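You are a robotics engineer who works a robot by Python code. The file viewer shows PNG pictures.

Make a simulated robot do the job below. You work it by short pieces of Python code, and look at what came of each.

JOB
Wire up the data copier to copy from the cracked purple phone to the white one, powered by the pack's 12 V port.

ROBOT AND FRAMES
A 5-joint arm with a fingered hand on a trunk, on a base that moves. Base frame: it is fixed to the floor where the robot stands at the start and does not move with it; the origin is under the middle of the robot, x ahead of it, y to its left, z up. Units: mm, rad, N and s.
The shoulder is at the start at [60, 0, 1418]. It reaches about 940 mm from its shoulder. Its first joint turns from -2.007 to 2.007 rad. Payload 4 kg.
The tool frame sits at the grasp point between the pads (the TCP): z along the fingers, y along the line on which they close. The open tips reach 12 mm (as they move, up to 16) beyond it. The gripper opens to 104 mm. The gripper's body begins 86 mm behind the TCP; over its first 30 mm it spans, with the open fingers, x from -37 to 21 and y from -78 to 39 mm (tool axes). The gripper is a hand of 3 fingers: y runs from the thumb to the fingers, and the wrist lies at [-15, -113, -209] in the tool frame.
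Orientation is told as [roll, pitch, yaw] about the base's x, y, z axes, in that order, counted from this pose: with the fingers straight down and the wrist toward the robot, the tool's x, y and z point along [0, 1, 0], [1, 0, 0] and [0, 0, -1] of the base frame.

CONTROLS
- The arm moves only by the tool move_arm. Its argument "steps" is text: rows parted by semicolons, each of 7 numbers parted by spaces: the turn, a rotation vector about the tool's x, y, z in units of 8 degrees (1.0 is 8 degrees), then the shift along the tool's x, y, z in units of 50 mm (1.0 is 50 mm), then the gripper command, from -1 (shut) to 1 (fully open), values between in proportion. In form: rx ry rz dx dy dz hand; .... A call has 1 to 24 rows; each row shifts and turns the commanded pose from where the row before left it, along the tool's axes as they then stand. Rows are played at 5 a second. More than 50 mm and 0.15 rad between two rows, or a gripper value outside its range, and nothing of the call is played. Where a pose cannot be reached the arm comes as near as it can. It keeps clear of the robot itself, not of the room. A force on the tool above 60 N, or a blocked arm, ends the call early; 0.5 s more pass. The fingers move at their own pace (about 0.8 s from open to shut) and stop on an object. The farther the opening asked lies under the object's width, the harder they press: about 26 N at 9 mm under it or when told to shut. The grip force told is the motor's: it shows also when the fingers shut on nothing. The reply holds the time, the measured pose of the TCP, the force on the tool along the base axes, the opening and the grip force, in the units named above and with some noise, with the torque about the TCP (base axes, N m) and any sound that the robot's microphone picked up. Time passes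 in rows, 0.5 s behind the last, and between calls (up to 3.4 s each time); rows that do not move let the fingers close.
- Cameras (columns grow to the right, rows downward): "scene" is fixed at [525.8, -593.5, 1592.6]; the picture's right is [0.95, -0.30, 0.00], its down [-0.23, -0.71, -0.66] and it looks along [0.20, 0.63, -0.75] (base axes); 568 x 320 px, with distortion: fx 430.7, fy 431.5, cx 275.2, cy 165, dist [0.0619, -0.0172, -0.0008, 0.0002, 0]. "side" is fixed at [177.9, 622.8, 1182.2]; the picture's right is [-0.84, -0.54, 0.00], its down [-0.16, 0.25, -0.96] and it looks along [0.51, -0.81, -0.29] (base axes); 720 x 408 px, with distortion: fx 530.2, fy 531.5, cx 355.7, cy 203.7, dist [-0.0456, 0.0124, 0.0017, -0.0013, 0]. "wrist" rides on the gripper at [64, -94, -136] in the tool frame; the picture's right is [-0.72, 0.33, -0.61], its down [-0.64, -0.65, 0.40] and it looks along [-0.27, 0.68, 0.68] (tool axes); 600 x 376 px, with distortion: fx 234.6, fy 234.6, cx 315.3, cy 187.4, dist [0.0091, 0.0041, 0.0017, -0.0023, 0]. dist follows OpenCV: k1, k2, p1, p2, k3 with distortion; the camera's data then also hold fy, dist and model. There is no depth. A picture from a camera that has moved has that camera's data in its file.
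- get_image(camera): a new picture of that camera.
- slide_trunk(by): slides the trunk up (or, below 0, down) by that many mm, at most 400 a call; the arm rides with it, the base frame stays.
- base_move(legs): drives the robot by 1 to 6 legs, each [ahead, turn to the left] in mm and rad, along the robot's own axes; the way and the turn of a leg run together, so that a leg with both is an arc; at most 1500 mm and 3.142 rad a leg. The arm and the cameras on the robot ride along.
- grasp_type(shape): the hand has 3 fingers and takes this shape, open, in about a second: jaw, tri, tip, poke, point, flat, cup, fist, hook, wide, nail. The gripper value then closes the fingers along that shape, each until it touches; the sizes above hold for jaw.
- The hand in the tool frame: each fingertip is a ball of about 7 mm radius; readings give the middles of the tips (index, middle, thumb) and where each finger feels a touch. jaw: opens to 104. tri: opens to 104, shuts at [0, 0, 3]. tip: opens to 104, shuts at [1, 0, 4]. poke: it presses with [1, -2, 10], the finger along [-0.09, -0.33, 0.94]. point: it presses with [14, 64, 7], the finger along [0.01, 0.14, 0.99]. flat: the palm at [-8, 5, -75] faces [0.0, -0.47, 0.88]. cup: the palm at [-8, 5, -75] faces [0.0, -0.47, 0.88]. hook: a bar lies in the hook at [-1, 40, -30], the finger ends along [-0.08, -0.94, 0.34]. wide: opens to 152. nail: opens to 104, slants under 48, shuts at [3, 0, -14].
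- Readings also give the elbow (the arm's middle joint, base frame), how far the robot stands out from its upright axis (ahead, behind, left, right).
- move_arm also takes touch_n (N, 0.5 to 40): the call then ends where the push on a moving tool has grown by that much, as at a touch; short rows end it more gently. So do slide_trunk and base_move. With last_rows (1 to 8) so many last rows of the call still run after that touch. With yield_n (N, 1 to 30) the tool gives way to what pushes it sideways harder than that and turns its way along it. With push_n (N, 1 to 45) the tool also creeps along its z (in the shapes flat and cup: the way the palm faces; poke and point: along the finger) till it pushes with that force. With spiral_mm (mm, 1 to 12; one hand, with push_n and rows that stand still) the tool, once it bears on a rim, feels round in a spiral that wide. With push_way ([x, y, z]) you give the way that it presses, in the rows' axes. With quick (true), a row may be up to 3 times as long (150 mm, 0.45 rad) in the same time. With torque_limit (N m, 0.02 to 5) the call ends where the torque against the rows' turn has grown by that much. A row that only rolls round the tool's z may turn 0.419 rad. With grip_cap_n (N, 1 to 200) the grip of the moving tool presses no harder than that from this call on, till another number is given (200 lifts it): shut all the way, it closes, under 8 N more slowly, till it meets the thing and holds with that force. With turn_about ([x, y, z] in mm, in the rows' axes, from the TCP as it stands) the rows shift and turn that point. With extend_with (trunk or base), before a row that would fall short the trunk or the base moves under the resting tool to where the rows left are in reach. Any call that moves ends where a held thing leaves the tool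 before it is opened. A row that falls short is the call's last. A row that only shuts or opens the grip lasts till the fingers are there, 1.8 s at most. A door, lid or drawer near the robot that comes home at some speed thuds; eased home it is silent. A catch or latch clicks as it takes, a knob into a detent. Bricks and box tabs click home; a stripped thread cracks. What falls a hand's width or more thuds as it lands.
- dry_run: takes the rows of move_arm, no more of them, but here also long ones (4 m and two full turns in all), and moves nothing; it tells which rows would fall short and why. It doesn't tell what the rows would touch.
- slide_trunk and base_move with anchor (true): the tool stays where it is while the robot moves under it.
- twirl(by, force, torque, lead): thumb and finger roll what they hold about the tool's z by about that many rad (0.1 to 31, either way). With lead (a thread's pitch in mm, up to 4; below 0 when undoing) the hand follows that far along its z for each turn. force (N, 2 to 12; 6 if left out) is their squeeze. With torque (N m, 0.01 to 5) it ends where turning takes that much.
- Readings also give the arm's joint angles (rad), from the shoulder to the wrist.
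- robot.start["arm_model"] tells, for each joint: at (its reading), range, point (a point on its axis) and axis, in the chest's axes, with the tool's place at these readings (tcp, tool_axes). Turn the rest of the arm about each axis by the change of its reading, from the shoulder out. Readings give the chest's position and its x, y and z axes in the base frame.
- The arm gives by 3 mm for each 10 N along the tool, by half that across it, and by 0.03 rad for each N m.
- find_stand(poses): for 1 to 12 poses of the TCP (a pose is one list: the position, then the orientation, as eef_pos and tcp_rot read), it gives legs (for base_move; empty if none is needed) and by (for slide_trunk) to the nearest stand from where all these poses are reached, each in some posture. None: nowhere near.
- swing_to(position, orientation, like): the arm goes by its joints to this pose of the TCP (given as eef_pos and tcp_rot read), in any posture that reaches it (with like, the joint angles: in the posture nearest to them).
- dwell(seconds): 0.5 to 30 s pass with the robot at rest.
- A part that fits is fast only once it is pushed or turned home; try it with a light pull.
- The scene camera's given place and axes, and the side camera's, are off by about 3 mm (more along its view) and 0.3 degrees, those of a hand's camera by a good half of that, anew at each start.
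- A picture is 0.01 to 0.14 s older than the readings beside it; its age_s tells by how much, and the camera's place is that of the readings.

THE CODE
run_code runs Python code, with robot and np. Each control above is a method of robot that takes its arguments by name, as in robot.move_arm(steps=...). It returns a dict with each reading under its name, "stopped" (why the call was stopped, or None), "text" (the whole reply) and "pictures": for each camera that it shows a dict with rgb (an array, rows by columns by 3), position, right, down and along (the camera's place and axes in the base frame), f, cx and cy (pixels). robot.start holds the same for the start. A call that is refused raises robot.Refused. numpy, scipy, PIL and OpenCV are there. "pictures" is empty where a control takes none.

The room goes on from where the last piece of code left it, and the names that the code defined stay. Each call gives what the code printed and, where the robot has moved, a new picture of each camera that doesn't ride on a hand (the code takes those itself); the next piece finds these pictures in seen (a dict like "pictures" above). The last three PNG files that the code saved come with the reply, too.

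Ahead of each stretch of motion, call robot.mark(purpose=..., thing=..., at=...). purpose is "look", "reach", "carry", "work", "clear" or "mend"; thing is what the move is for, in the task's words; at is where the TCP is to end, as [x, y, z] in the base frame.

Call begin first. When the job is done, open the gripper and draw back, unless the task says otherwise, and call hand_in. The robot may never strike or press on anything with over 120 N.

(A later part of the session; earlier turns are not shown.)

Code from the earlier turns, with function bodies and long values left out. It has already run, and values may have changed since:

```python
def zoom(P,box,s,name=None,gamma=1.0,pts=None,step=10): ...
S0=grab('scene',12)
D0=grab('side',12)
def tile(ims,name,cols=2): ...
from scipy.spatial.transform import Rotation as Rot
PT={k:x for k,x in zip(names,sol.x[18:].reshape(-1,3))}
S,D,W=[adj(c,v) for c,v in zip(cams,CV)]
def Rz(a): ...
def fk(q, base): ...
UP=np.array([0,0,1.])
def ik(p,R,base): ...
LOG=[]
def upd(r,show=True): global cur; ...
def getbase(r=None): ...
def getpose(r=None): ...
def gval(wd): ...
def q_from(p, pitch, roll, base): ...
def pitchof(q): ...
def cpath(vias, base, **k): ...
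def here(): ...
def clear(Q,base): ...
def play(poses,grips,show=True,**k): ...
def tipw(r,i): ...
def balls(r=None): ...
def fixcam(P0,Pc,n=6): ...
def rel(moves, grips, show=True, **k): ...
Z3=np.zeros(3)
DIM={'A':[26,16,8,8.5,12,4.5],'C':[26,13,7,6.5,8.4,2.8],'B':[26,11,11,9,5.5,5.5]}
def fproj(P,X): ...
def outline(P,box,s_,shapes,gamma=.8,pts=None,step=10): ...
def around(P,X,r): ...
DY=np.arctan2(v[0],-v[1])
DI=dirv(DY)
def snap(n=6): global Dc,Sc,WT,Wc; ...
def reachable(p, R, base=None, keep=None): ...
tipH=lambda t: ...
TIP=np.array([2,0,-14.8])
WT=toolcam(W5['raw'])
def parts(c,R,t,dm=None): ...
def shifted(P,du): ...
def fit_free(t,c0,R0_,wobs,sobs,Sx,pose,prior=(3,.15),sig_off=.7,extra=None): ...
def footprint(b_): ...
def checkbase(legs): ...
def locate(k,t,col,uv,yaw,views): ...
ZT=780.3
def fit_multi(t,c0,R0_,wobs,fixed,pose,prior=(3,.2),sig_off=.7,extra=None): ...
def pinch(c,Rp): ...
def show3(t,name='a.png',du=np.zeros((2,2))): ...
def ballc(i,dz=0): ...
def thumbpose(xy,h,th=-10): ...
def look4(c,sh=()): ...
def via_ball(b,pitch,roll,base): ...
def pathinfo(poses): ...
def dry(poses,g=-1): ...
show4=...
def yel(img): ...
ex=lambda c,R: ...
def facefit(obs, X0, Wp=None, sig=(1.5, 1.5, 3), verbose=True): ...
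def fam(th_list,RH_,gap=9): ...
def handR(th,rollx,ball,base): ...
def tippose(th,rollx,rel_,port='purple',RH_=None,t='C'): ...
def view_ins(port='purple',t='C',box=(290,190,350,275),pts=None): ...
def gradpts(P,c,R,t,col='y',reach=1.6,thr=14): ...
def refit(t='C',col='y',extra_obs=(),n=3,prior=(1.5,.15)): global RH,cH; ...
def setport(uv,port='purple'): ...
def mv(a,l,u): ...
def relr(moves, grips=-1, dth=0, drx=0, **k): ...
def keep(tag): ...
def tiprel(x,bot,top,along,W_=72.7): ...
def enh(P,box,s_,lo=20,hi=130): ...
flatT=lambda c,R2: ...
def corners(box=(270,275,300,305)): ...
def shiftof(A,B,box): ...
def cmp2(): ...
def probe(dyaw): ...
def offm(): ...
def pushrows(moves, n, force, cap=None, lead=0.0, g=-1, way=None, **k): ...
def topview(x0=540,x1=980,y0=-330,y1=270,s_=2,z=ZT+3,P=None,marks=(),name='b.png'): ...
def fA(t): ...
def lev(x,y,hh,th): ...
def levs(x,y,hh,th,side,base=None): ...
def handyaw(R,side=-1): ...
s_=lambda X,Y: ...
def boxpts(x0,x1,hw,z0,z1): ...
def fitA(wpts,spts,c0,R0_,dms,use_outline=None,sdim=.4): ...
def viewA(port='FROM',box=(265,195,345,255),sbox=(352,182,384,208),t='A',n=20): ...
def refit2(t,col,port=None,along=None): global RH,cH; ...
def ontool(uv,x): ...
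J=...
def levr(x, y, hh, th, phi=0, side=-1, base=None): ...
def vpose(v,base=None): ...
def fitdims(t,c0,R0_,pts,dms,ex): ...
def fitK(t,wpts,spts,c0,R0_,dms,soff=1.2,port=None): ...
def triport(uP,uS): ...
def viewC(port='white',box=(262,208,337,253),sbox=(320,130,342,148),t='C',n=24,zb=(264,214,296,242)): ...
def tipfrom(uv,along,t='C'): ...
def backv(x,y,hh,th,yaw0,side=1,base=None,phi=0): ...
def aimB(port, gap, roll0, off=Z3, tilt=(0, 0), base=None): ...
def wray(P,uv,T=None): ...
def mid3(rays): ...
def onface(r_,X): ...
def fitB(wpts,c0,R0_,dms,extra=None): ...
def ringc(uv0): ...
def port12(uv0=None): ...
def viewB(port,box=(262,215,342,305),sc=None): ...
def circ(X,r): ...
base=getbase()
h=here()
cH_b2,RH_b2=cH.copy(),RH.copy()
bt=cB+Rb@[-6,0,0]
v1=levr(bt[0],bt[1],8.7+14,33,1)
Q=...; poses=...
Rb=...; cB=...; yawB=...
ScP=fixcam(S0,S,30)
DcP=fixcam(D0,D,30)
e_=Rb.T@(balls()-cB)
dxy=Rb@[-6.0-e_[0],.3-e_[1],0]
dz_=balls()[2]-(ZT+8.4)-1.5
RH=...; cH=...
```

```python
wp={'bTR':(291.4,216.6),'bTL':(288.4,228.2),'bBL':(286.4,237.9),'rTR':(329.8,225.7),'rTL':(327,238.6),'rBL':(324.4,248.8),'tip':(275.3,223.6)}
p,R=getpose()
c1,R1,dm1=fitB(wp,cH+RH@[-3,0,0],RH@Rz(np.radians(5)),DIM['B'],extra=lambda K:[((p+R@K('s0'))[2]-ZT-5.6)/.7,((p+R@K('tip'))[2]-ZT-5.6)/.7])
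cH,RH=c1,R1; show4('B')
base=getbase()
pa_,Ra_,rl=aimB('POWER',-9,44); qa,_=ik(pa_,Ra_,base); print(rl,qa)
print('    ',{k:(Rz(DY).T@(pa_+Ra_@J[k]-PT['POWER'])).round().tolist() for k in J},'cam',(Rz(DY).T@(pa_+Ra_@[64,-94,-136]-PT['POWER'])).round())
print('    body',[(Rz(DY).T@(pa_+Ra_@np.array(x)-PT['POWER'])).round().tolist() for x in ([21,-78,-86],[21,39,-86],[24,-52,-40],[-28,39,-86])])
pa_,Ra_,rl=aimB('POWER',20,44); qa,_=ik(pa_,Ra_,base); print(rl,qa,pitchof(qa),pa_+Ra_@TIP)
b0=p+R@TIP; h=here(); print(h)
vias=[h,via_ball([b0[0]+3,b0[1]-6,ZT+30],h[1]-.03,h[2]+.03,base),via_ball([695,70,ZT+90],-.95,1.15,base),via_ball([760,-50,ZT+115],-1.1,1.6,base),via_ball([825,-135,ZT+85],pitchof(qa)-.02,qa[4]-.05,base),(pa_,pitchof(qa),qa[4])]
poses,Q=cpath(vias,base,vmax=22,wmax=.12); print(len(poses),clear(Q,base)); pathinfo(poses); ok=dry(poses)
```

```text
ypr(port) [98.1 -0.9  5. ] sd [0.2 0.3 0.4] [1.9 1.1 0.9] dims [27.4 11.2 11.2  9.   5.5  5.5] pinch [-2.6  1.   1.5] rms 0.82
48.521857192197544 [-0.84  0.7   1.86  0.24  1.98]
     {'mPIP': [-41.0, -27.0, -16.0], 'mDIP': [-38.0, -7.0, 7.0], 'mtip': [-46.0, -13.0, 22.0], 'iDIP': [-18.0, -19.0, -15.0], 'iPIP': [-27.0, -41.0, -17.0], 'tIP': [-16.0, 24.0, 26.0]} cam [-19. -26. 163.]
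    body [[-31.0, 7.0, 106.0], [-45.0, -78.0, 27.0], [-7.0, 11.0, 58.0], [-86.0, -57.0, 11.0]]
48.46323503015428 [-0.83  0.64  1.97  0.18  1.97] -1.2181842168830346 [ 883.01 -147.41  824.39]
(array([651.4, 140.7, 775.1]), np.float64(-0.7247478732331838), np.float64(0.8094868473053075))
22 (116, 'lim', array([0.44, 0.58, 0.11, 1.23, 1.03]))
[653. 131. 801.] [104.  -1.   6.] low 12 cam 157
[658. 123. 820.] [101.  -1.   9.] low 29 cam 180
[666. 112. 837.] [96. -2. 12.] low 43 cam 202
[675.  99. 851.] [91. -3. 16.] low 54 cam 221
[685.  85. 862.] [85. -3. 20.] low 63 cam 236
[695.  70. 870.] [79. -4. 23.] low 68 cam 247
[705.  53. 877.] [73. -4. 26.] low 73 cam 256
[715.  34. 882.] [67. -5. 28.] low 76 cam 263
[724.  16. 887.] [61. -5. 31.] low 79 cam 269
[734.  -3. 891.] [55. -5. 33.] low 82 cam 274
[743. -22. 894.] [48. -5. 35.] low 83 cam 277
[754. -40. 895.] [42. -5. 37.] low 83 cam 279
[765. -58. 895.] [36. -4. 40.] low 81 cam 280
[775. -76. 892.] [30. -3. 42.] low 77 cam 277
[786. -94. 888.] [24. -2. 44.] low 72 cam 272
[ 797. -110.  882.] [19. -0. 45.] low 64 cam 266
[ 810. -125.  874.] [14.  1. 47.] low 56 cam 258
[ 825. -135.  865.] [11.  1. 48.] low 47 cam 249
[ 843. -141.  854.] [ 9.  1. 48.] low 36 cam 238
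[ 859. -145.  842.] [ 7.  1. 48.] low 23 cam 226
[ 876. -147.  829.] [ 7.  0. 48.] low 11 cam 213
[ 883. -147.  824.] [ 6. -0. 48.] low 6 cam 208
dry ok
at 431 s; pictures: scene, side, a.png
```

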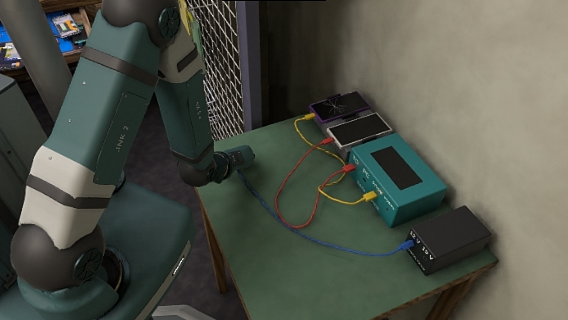

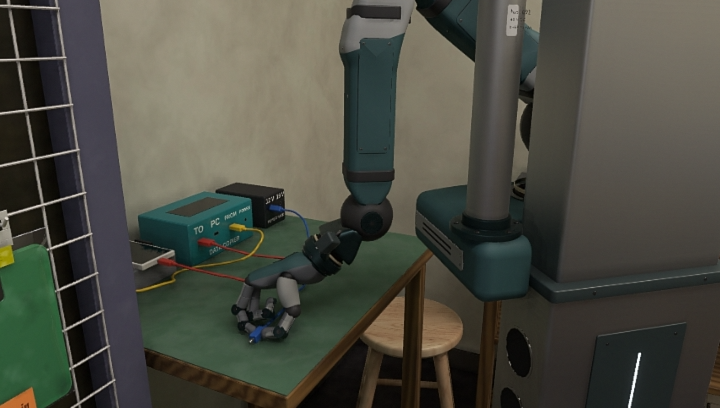

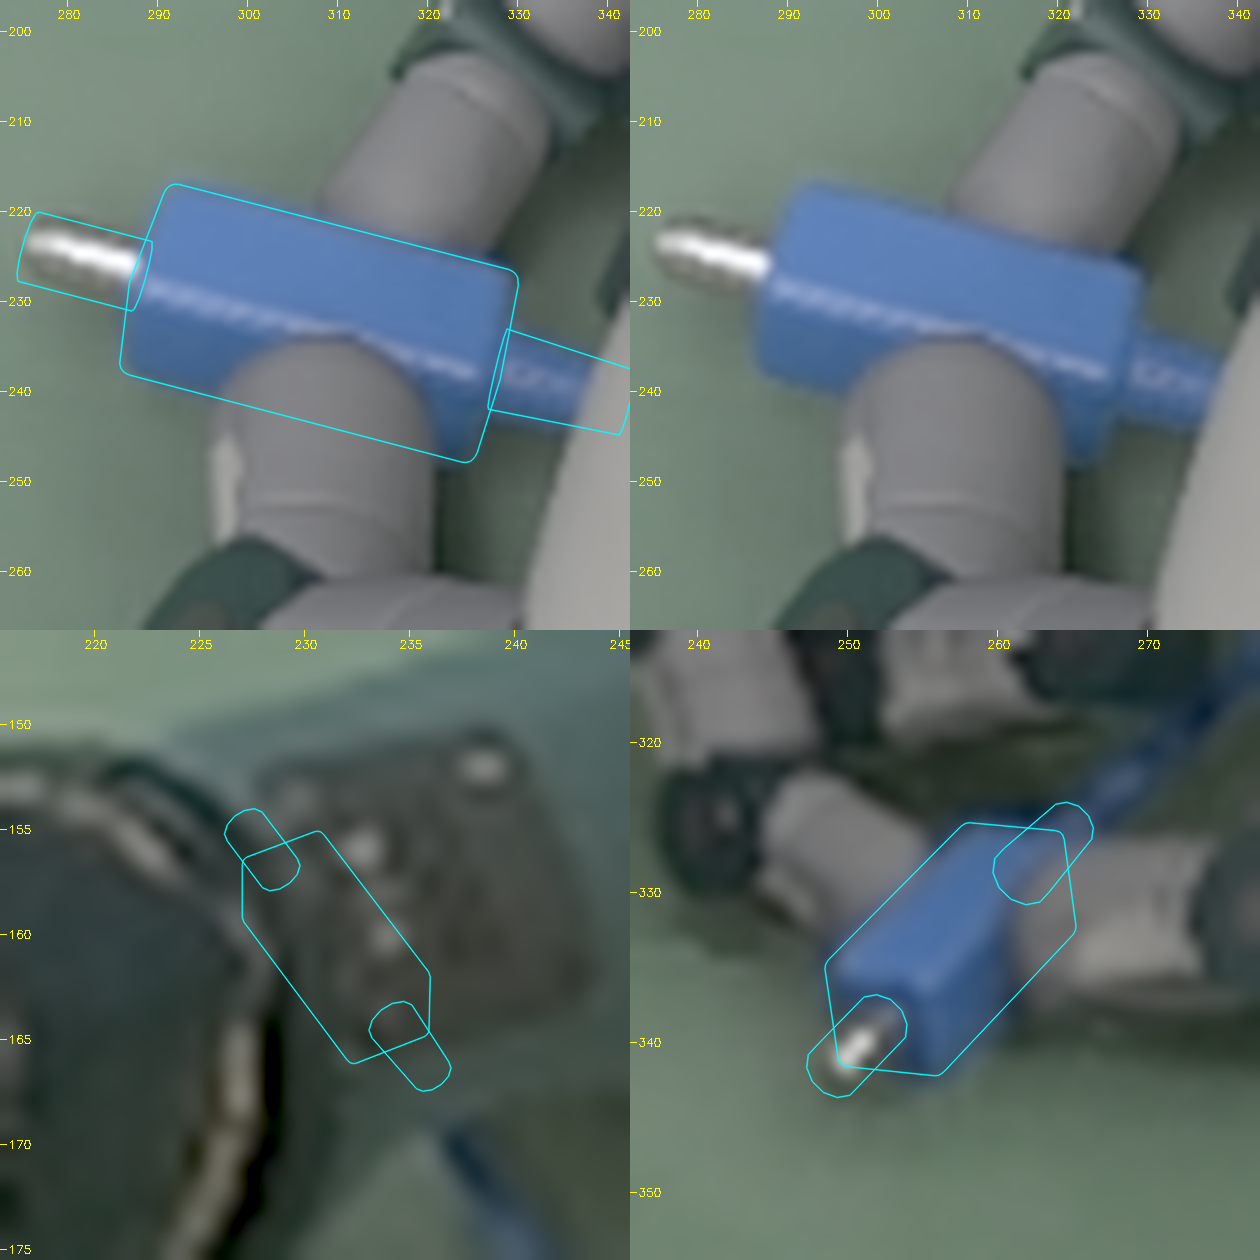

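```python
pa_,Ra_,rl=aimB('POWER',42,48,off=12*UP); qa,_=ik(pa_,Ra_,base)
vias=[h,via_ball([b0[0]+3,b0[1]-6,ZT+30],h[1]-.03,h[2]+.03,base),via_ball([692,70,ZT+88],-.95,1.15,base),via_ball([752,-50,ZT+112],-1.1,1.6,base),via_ball([812,-135,ZT+88],pitchof(qa)-.01,qa[4]-.06,base),(pa_,pitchof(qa),qa[4])]
poses,Q=cpath(vias,base,vmax=22,wmax=.12); print(len(poses))
if dry(poses):
    robot.mark(purpose='carry',thing='blue power lead, second barrel plug',at=(pa_+40*DI-12*UP).round().tolist())
    play(poses+[poses[-1]]*2,-1,grip_cap_n=12)
    snap(24); show4('B'); topview(); zoom(WT,(150,120,400,330),5,'c.png',gamma=.6,step=10)
```

```text
21
dry ok
t 435.4 stop: None pos [864.4, -140.8, 825.1] F [0.3, 0.8, -0.1] T [0.05, 0.01, -0.01] open 6.8 grip 5.5 tips [[4.1, 7.3, -12.9], [-8.1, -2.3, -57.7], [2.2, -15.7, -14.8]] q [-0.83  0.57  2.06  0.15  1.97] chest [295.6, -155.3, 1063.0]
   mean force : [0.36, 0.16, 0.44]
   touch : [[2.1, 1.8, -10.5], None, [2.2, -9.8, -11.7]]
   joints allow a turn about the tool's z of : [0.0, 0.0]
   stops so far : 1
   err [-1.82 -0.23 -0.76] [ 0.01 -0.08  0.06]
at 435 s; pictures: scene, side, a.png, b.png, c.png
```

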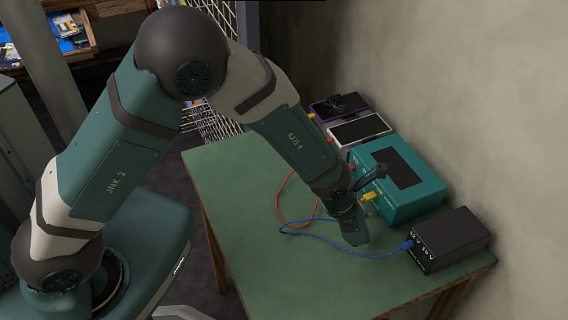

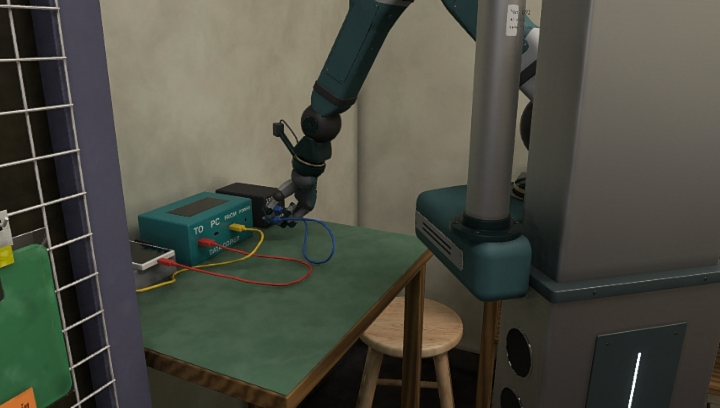

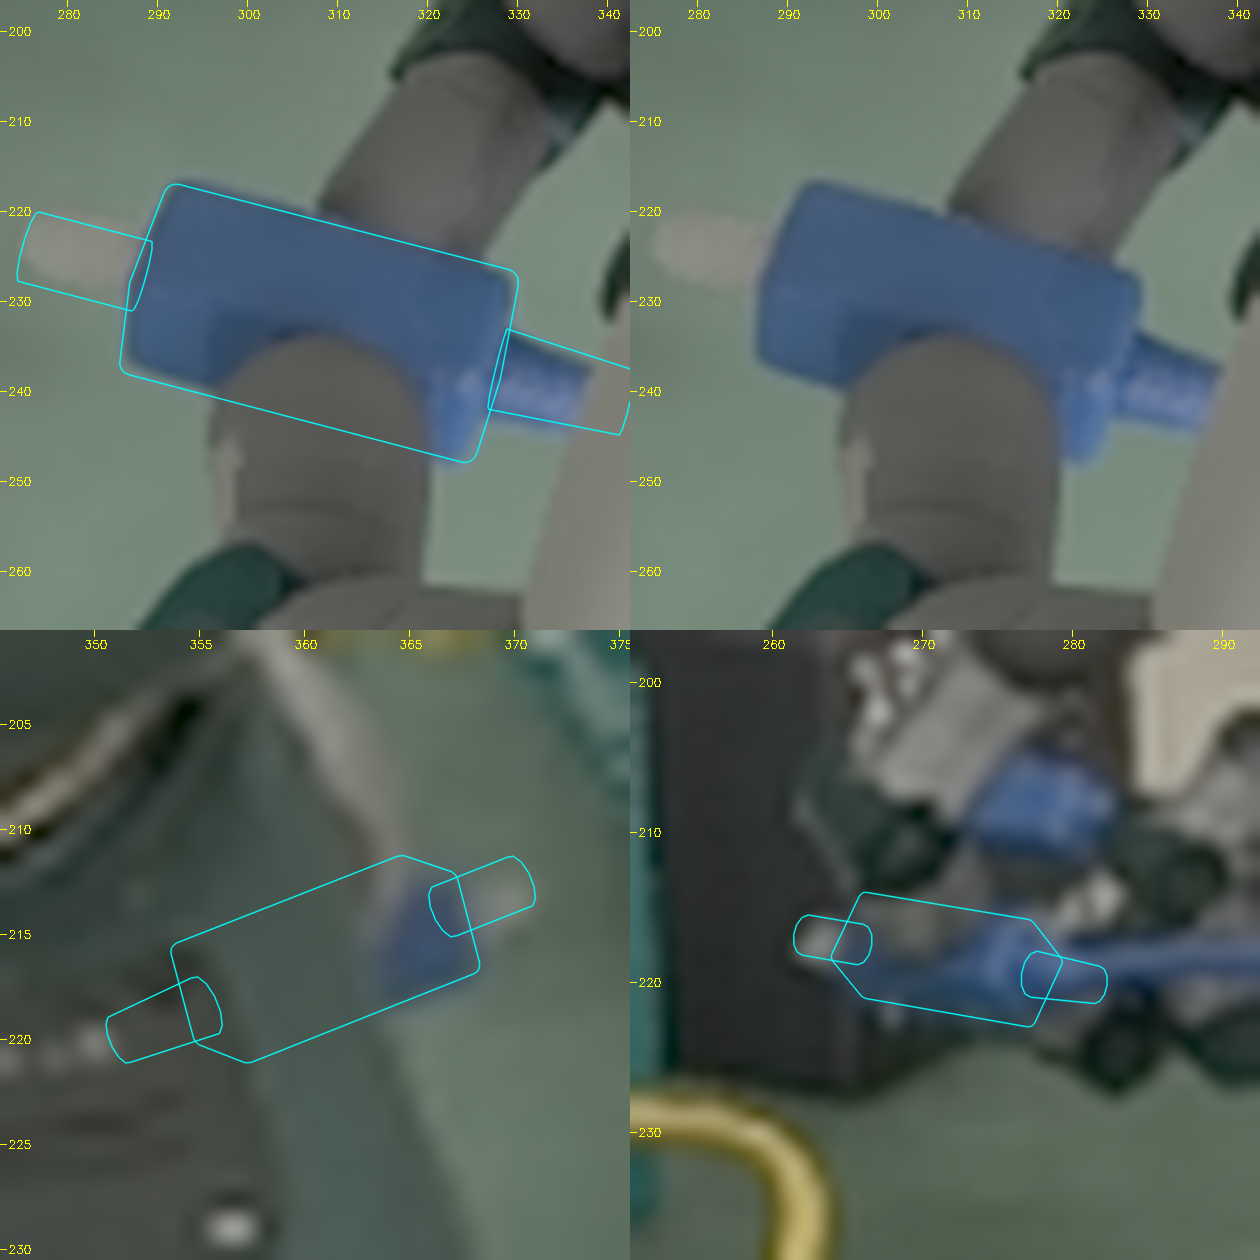

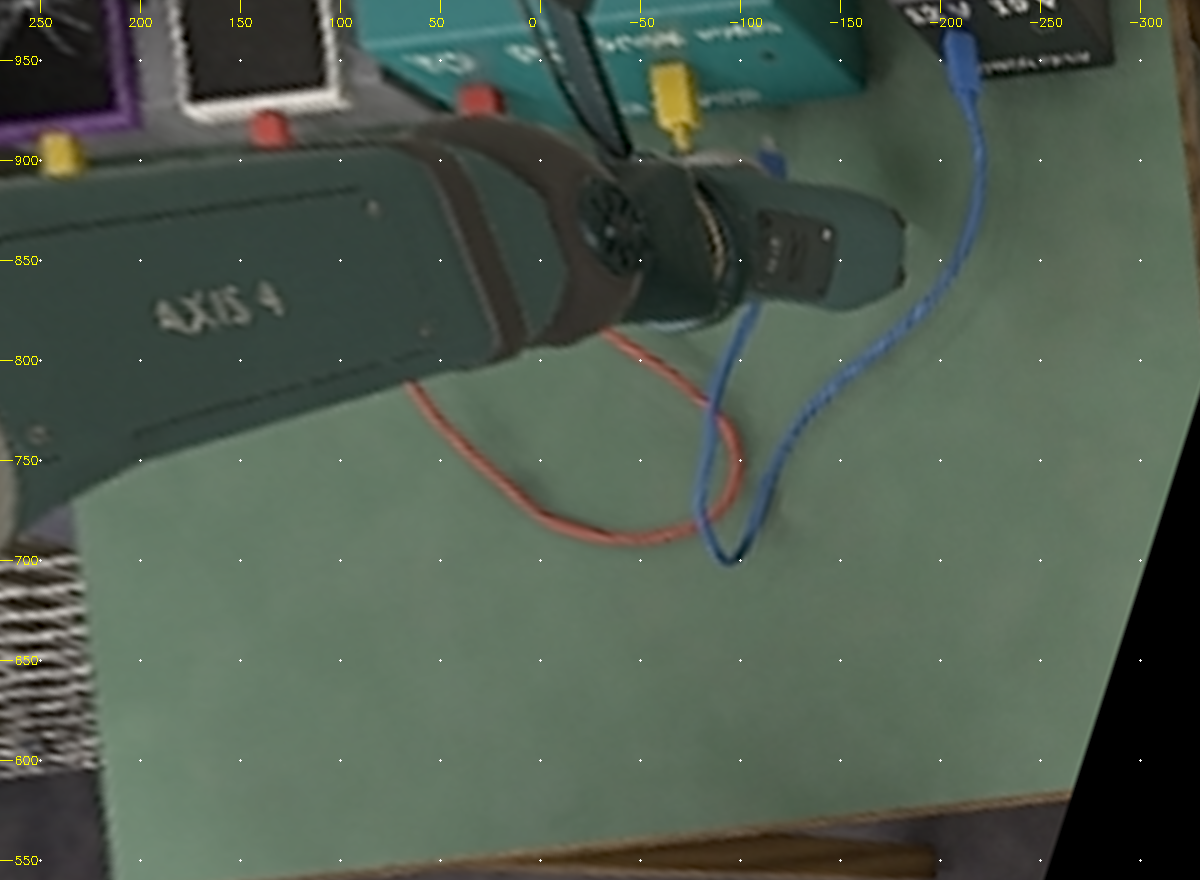

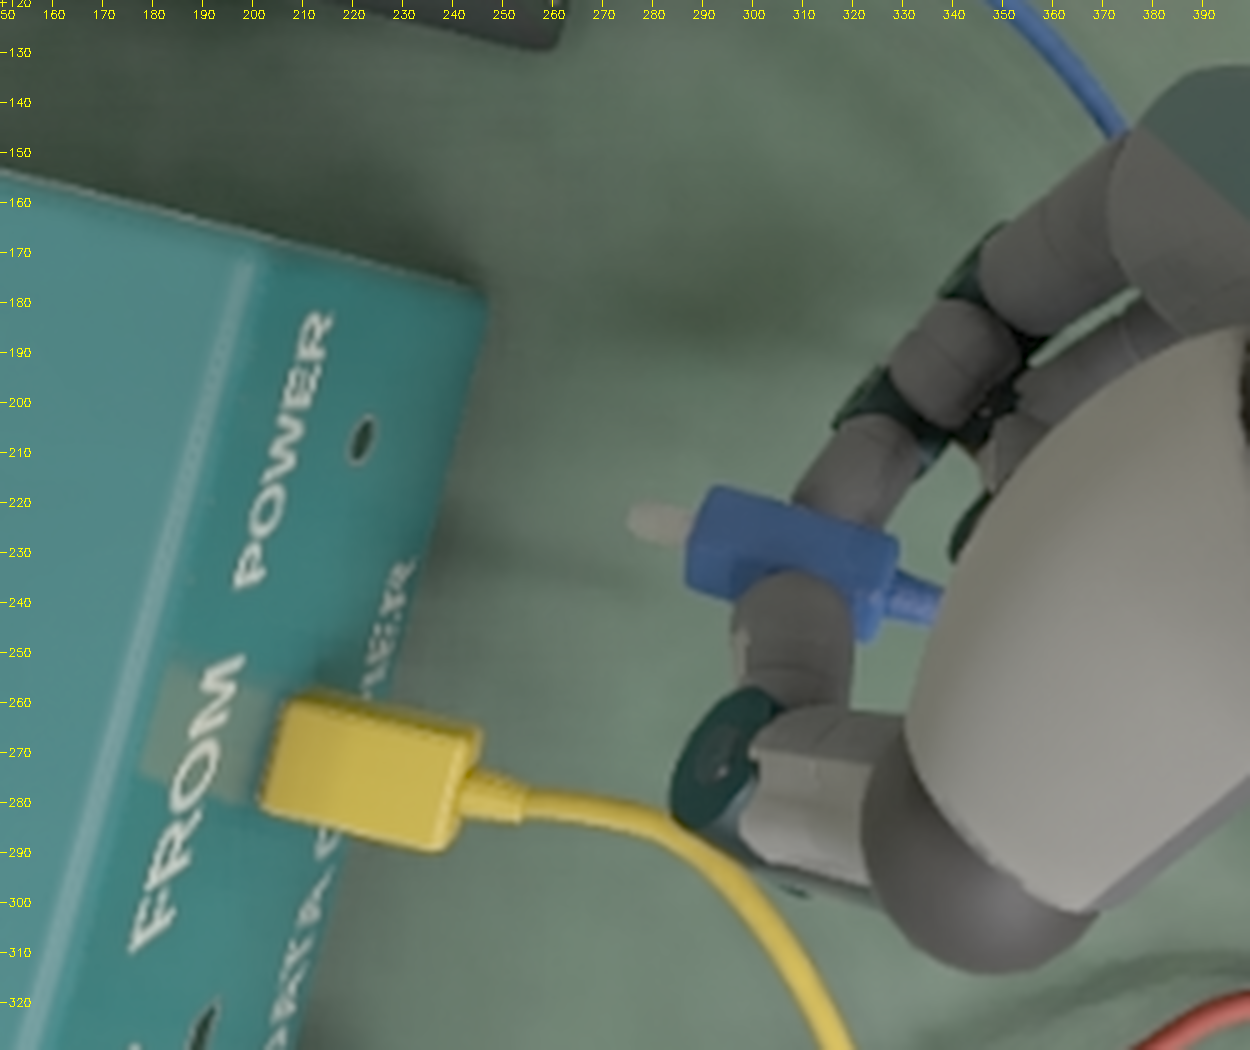

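```python
for r in LOG[-20:]: print(r['time'],r.get('opening'),r.get('grip_force'),r.get('fingertips'),r.get('touch'),r.get('sound'))
snap(40); W1=WT; cur1=cur; Sc1=Sc; Dc1=Dc
p,R=getpose(); pa=[X@R.T+p for X in parts(cH,RH,'B')]
tile([enh(Dc,(256,205,296,231),22,20,150),outline(Dc,(256,205,296,231),22,pa,gamma=.6,step=2),enh(Sc,(356,204,396,230),22,30,150),outline(Sc,(356,204,396,230),22,pa+[circ(PT['POWER'],4)],gamma=.6,step=2)],'a.png',2)
tile([zoom(WT,(212,197,232,217),30,gamma=.7,step=2),outline(WT,(212,197,232,217),30,[(circ(PT['POWER'],4)-p)@R],gamma=.7,step=2)],'b.png',2)
tile([enh(WT,(270,210,342,254),20,30,150)],'c.png',1)
```

```text
389.2 29.6 0.1 [[2.5, 21.8, -12.9], [-8.0, -4.5, -46.6], [2.5, -23.4, -15.4]] None None
392.5 27.6 0.1 [[1.1, 21.3, -14.0], [-8.8, -4.2, -46.5], [1.9, -20.8, -14.6]] None None
393.5 27.6 0.1 [[1.1, 21.3, -14.0], [-8.8, -4.2, -46.5], [1.9, -20.8, -14.6]] None None
394.5 27.6 0.0 [[1.1, 21.3, -14.0], [-8.8, -4.2, -46.5], [1.9, -20.8, -14.6]] None None
398.0 8.3 5.4 [[3.5, 6.8, -14.2], [-8.0, -3.1, -56.8], [2.4, -16.4, -15.0]] [[3.6, 2.4, -11.1], None, [2.3, -10.9, -14.2]] None
402.7 7.1 5.3 [[4.4, 5.3, -14.0], [-8.9, -1.5, -58.1], [2.1, -15.7, -15.0]] [[2.1, 1.1, -12.6], None, [2.1, -11.7, -13.8]] None
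406.7 7.2 5.5 [[4.4, 5.3, -14.0], [-9.8, -2.4, -58.9], [2.1, -15.7, -15.0]] [[3.2, 1.8, -13.0], None, [1.7, -10.1, -13.5]] None
408.0 7.2 5.6 [[4.4, 5.3, -14.0], [-9.8, -2.4, -58.9], [2.1, -15.7, -15.0]] [[2.9, 2.1, -13.8], None, [1.3, -9.6, -12.7]] None
410.5 6.7 6.8 [[4.5, 6.9, -12.3], [-9.8, -2.4, -58.9], [2.2, -14.9, -15.4]] [[2.2, 1.8, -12.6], None, [1.1, -10.0, -13.3]] None
412.3 4.5 20.2 [[5.5, 7.8, -12.9], [-9.8, -2.4, -58.9], [2.1, -13.9, -14.9]] [[1.3, 3.1, -10.0], None, [1.1, -8.7, -9.7]] None
414.1 4.5 26.2 [[4.1, 7.8, -13.0], [-9.8, -2.4, -58.9], [3.9, -14.2, -14.9]] [[1.4, 2.7, -9.3], None, [2.1, -8.7, -10.5]] None
415.6 4.7 26.3 [[4.1, 7.8, -13.0], [-9.8, -2.4, -58.9], [3.9, -14.2, -14.9]] [[1.3, 3.3, -9.1], None, [2.3, -9.1, -9.8]] None
417.4 4.0 13.7 [[5.2, 8.2, -13.3], [-9.8, -2.4, -58.9], [1.8, -13.8, -14.9]] [[2.7, 3.2, -10.5], None, [-0.8, -9.4, -9.4]] None
419.1 6.4 11.9 [[4.7, 6.8, -13.0], [-9.8, -2.4, -58.9], [0.1, -14.9, -15.2]] [[0.2, 2.0, -9.9], None, [-0.2, -9.7, -11.9]] None
421.3 25.5 0.1 [[1.6, 20.2, -13.7], [-8.7, -3.6, -46.3], [2.2, -20.5, -14.9]] None None
425.3 27.0 0.2 [[1.9, 21.0, -13.6], [-8.7, -3.6, -46.3], [1.5, -22.3, -14.8]] None None
426.2 27.0 0.1 [[1.9, 21.0, -13.6], [-8.7, -3.6, -46.3], [1.5, -22.3, -14.8]] None None
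427.1 27.4 0.1 [[1.9, 21.0, -13.6], [-8.7, -3.6, -46.3], [1.5, -22.3, -14.8]] [None, None, [-1.9, -23.9, -7.7]] None
430.6 5.2 8.0 [[4.1, 7.3, -12.9], [-8.1, -2.3, -57.7], [2.4, -15.6, -13.8]] [[0.6, 3.1, -8.8], None, [1.8, -9.8, -10.9]] None
435.4 6.8 5.5 [[4.1, 7.3, -12.9], [-8.1, -2.3, -57.7], [2.2, -15.7, -14.8]] [[2.1, 1.8, -10.5], None, [2.2, -9.8, -11.7]] None
at 435 s; pictures: a.png, b.png, c.png
```

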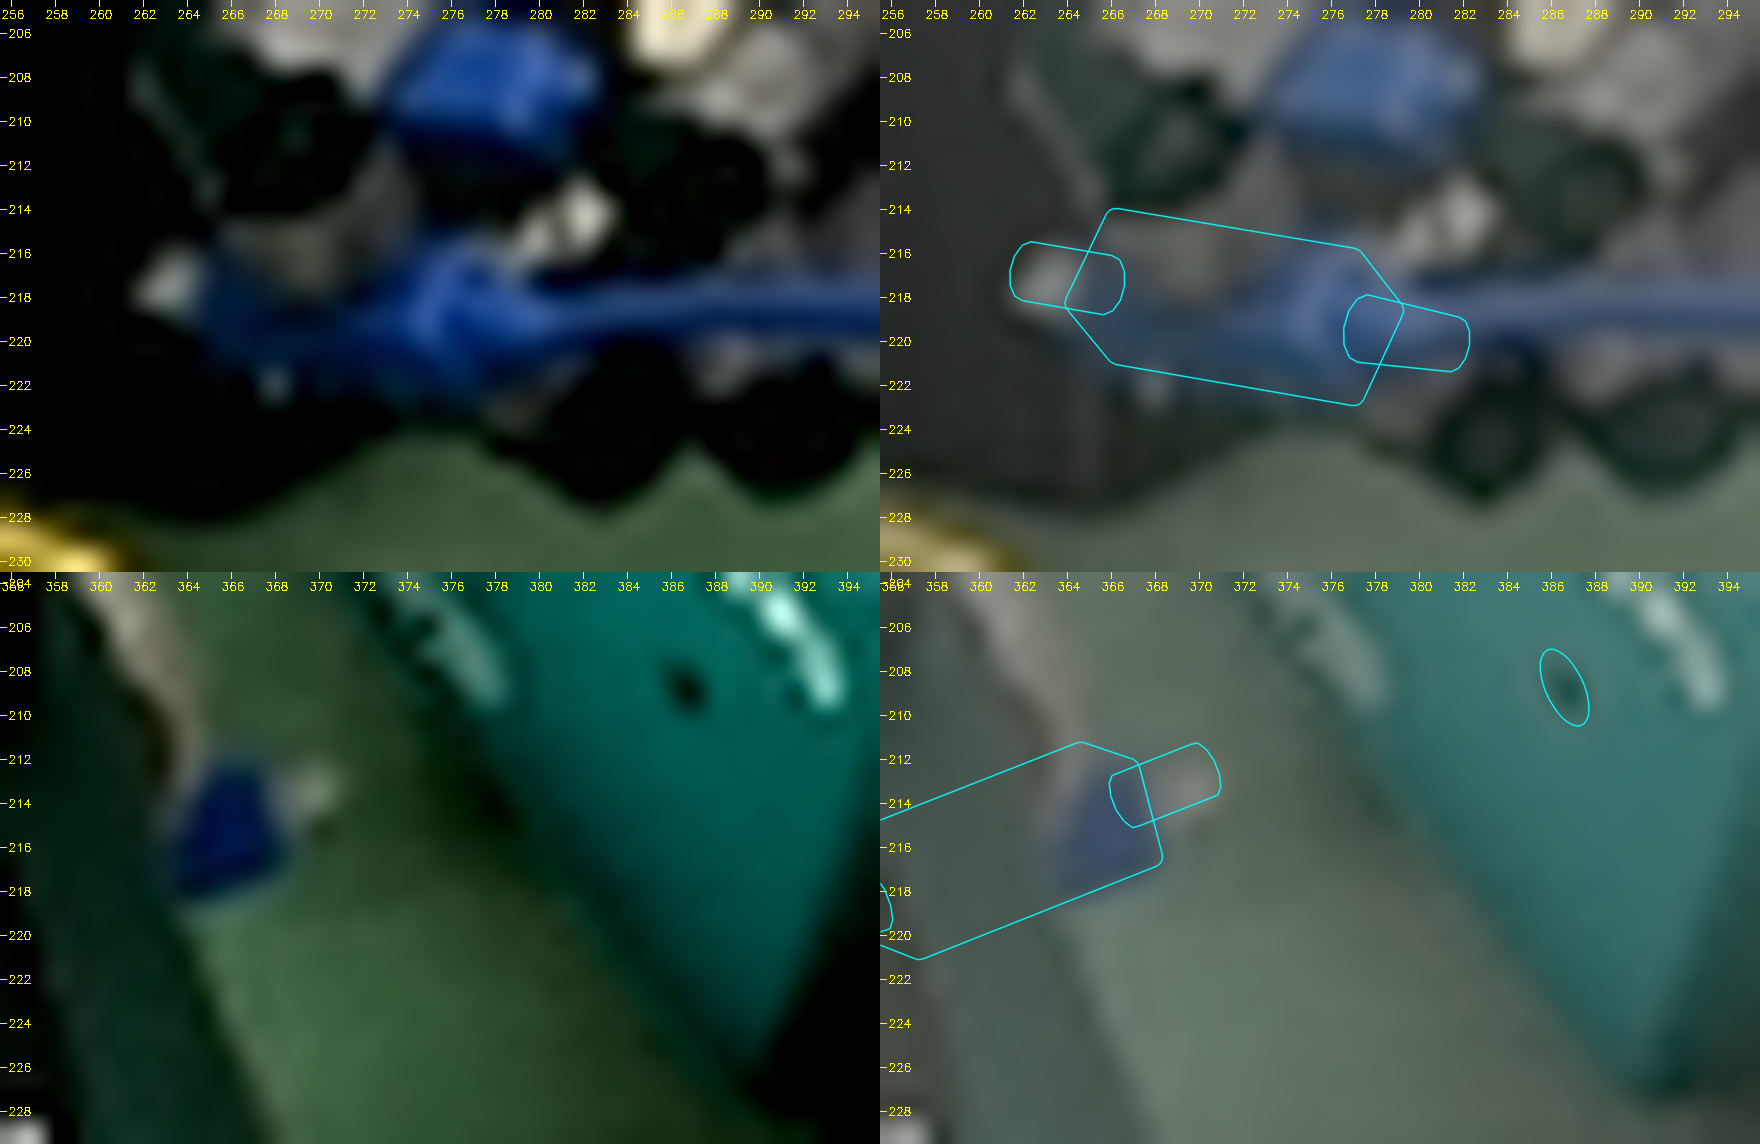

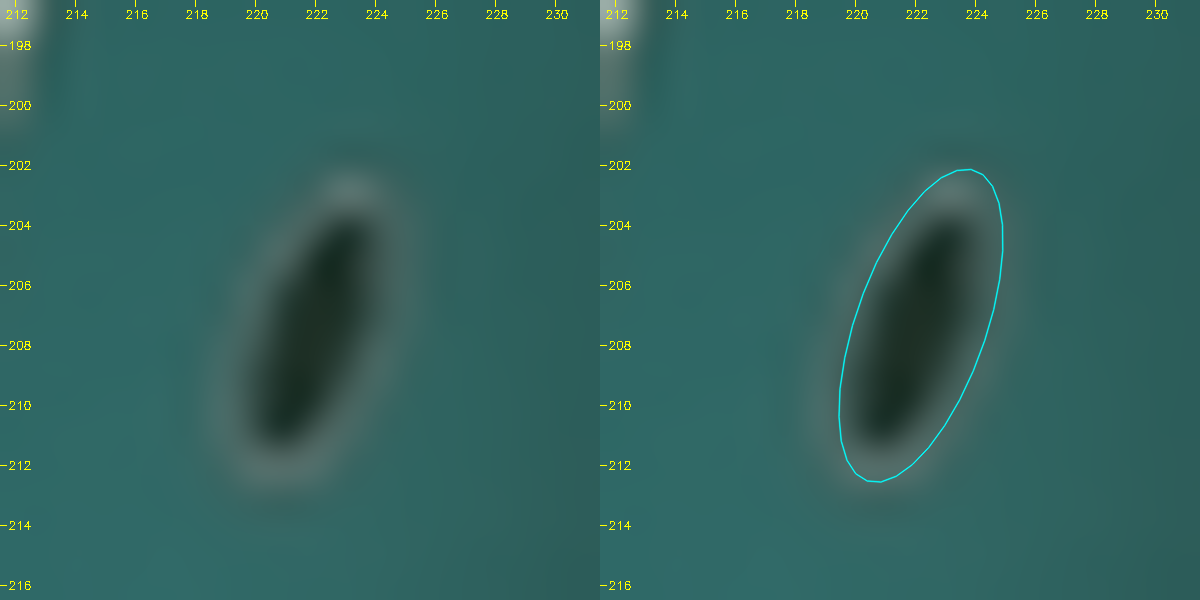

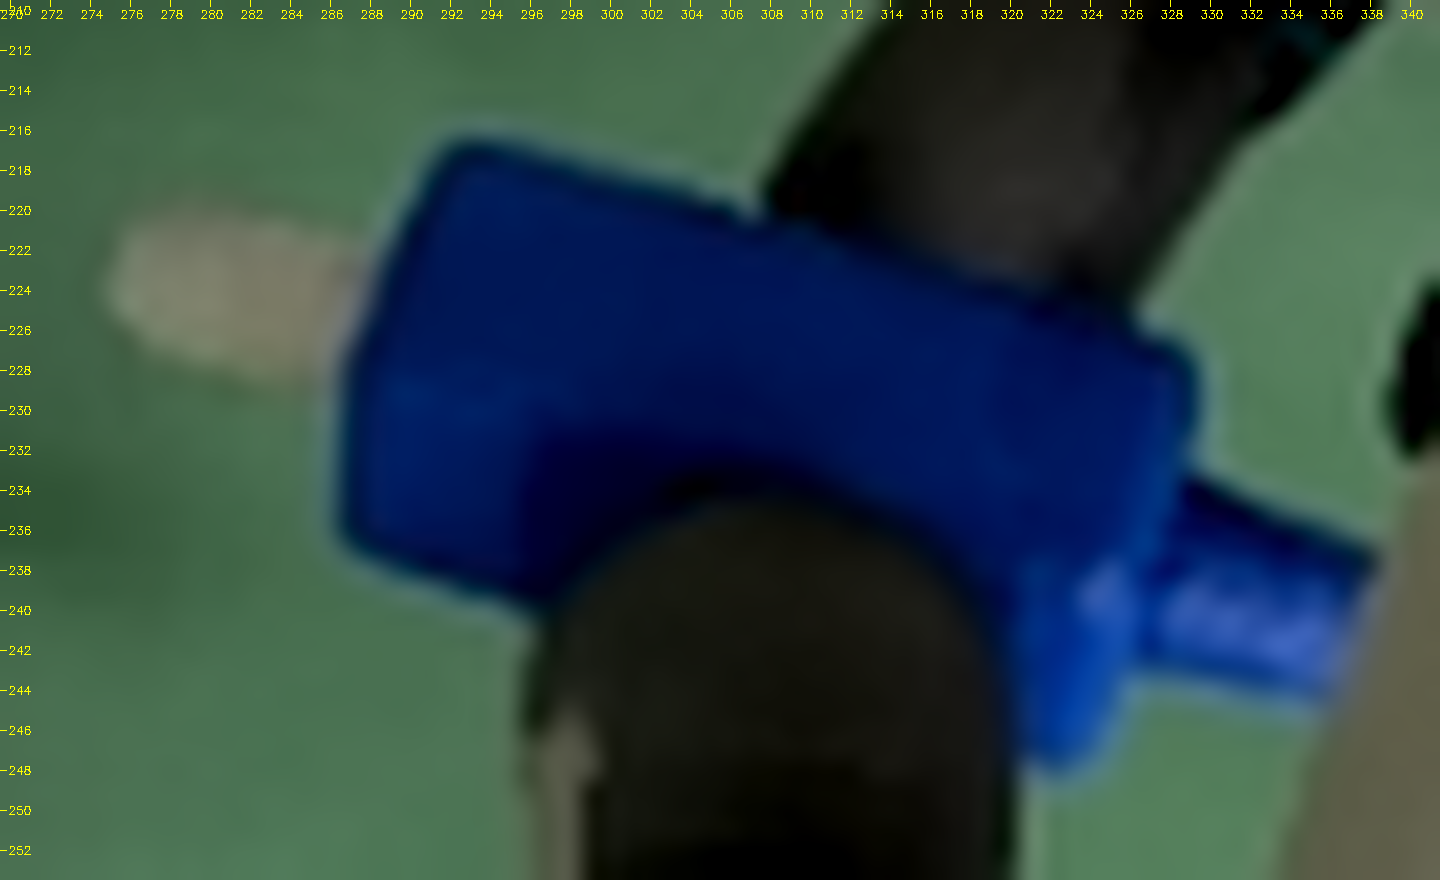

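```python
p,R=getpose()
wp={'bTR':(291.9,215.9),'bTL':(286.9,227.8),'bBL':(286.3,237.5),'rTR':(330.0,226.7),'rBL':(323.5,249.2),'tip':(275.3,223.0),'s0':(327.2,237.9)}
def ex(K):
    o=list((fproj(Dc,(p+R@K('tip'))[None])[0]-[262.3,217.3])/[.6,.25])+list((fproj(Dc,(p+R@K('s1'))[None])[0]-[281.5,219.0])/[1.,.25])+list((fproj(Sc,(p+R@K('tip'))[None])[0]-[370.3,213.2])/.35)
    return o
c2,R2,dm2=fitB(wp,cH,RH,DIM['B'],extra=ex)
print('tip old',Rz(DY).T@(p+R@tipH('B')-PT['POWER']),'new',Rz(DY).T@(p+R@(c2+R2@[dm2[0]/2+9,0,0])-PT['POWER']))
X,res=mid3([wray(WT,(221.95,207.5),(p,R)),wray(Sc,(386.7,208.75)),wray(Dc,(245.0,219.15))]); print(X,res,Rz(DY).T@(X-PT['POWER']))
Xt,res=mid3([wray(WT,(275.3,223.0),(p,R)),wray(Sc,(370.3,213.2)),wray(Dc,(262.3,217.3))]); print(Xt,res,Rz(DY).T@(Xt-X))
pa=[X_@R.T+p for X_ in parts(c2,R2,'B')]
tile([outline(WT,(270,210,342,254),12,parts(c2,R2,'B'),gamma=.6,step=5),outline(Dc,(256,205,296,231),21,pa,gamma=.6,step=2),outline(Sc,(356,204,396,230),21,pa+[circ(PT['POWER'],4)],gamma=.6,step=2)],'a.png',2)
```

```text
ypr(port) [-1.   4.  46.7] sd [0.2 0.2 0.3] [2.4 0.7 0.6] dims [27.6 11.2 11.2  9.   5.5  5.5] pinch [-3.2  0.5  1.3] rms 0.56
tip old [-43.85   0.    11.27] new [-44.    -0.5   10.33]
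[ 930.51 -138.26  824.52] [np.float64(0.15), np.float64(0.11), np.float64(0.14)] [ 0.26  0.07 -0.28]
[ 887.03 -143.8   834.63] [np.float64(0.46), np.float64(0.44), np.float64(0.19)] [-43.83  -0.65  10.11]
at 435 s; pictures: a.png
```

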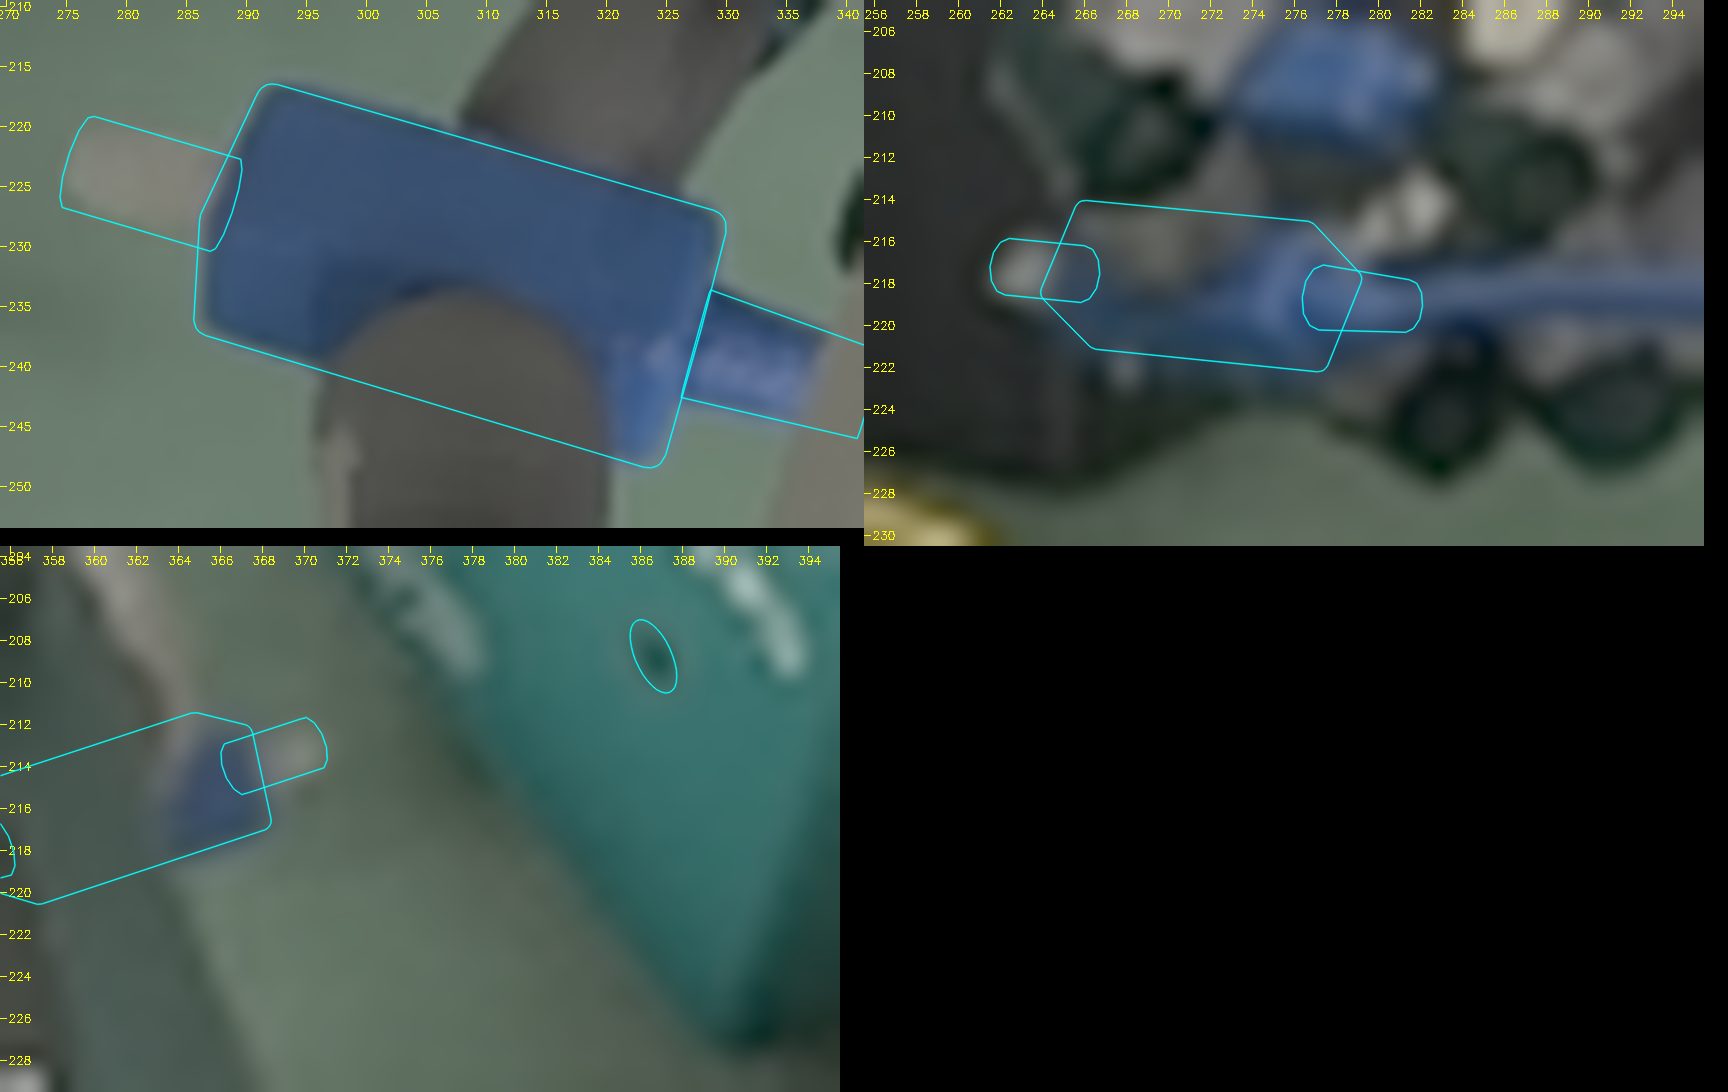

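```python
cH,RH,DIM['B']=c2,R2,dm2; PT['POWER']=X.copy(); base=getbase()
robot.mark(purpose='work',thing='blue power lead into the copier POWER port',at=aimB('POWER',-9,48)[0].round().tolist())
pe,Re,rl=aimB('POWER',5,48); print(rl,ik(pe,Re,base)[0])
p,R=getpose(); t0=p+R@tipH('B'); t1=pe+Re@tipH('B'); rv=Rot.from_matrix(Re@R.T).as_rotvec(); print(np.degrees(rv))
poses=[]
for a,b_ in((.2,.3),(.48,.65),(.74,.9),(.92,1),(1,1)):
    dd=Rz(DY).T@(t1-t0); tt=t0+Rz(DY)@(dd*[a,b_,b_]); R_=Rot.from_rotvec(rv*b_).as_matrix()@R
    p_,R_,e=reachable(tt-R_@tipH('B'),R_,base,keep=tipH('B')); poses.append((p_,R_))
if dry(poses):
    play(poses+[poses[-1]]*3,-1)
    snap(40); p,R=getpose(); pa=[X_@R.T+p for X_ in parts(cH,RH,'B')]; cc=[circ(PT['POWER'],4)]
    print('tip rel',Rz(DY).T@(p+R@tipH('B')-PT['POWER']))
    def viewP(bw=(258,205,342,255),bd=(236,207,276,231),bs=(364,199,398,221)):
        p,R=getpose(); pa=[X_@R.T+p for X_ in parts(cH,RH,'B')]; cc=[circ(PT['POWER'],4)]
        tile([outline(WT,bw,10,list(parts(cH,RH,'B'))+[(cc[0]-p)@R],gamma=.6,step=5),zoom(WT,bw,10,gamma=.6,step=5),outline(Dc,bd,21,pa+cc,gamma=.6,step=2),zoom(Dc,bd,21,gamma=.6,step=2),outline(Sc,bs,23,pa+cc,gamma=.6,step=2),zoom(Sc,bs,23,gamma=.6,step=2)],'a.png',2)
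    viewP()
```

```text
46.09156240736409 [-0.83  0.67  1.96  0.09  1.95]
[-0.17 -4.02  1.05]
dry ok
t 437.1 stop: None pos [903.0, -136.1, 812.3] F [0.4, -1.2, 0.4] T [-0.01, -0.02, -0.01] open 6.8 grip 6.0 tips [[4.1, 7.3, -12.9], [-8.1, -2.3, -57.7], [2.2, -15.7, -14.8]] q [-0.84  0.67  1.96  0.09  1.96] chest [295.7, -155.3, 1063.0]
   mean force : [-0.21, 0.15, -0.29]
   touch : [[2.3, 1.4, -10.4], None, [2.0, -10.6, -10.5]]
   joints allow a turn about the tool's z of : [0.0, 0.0]
   stops so far : 1
   err [-1.05  0.18 -0.64] [ 0.07 -0.26 -0.18]
tip rel [-6.1   0.22 -0.55]
at 437 s; pictures: scene, side, a.png
```

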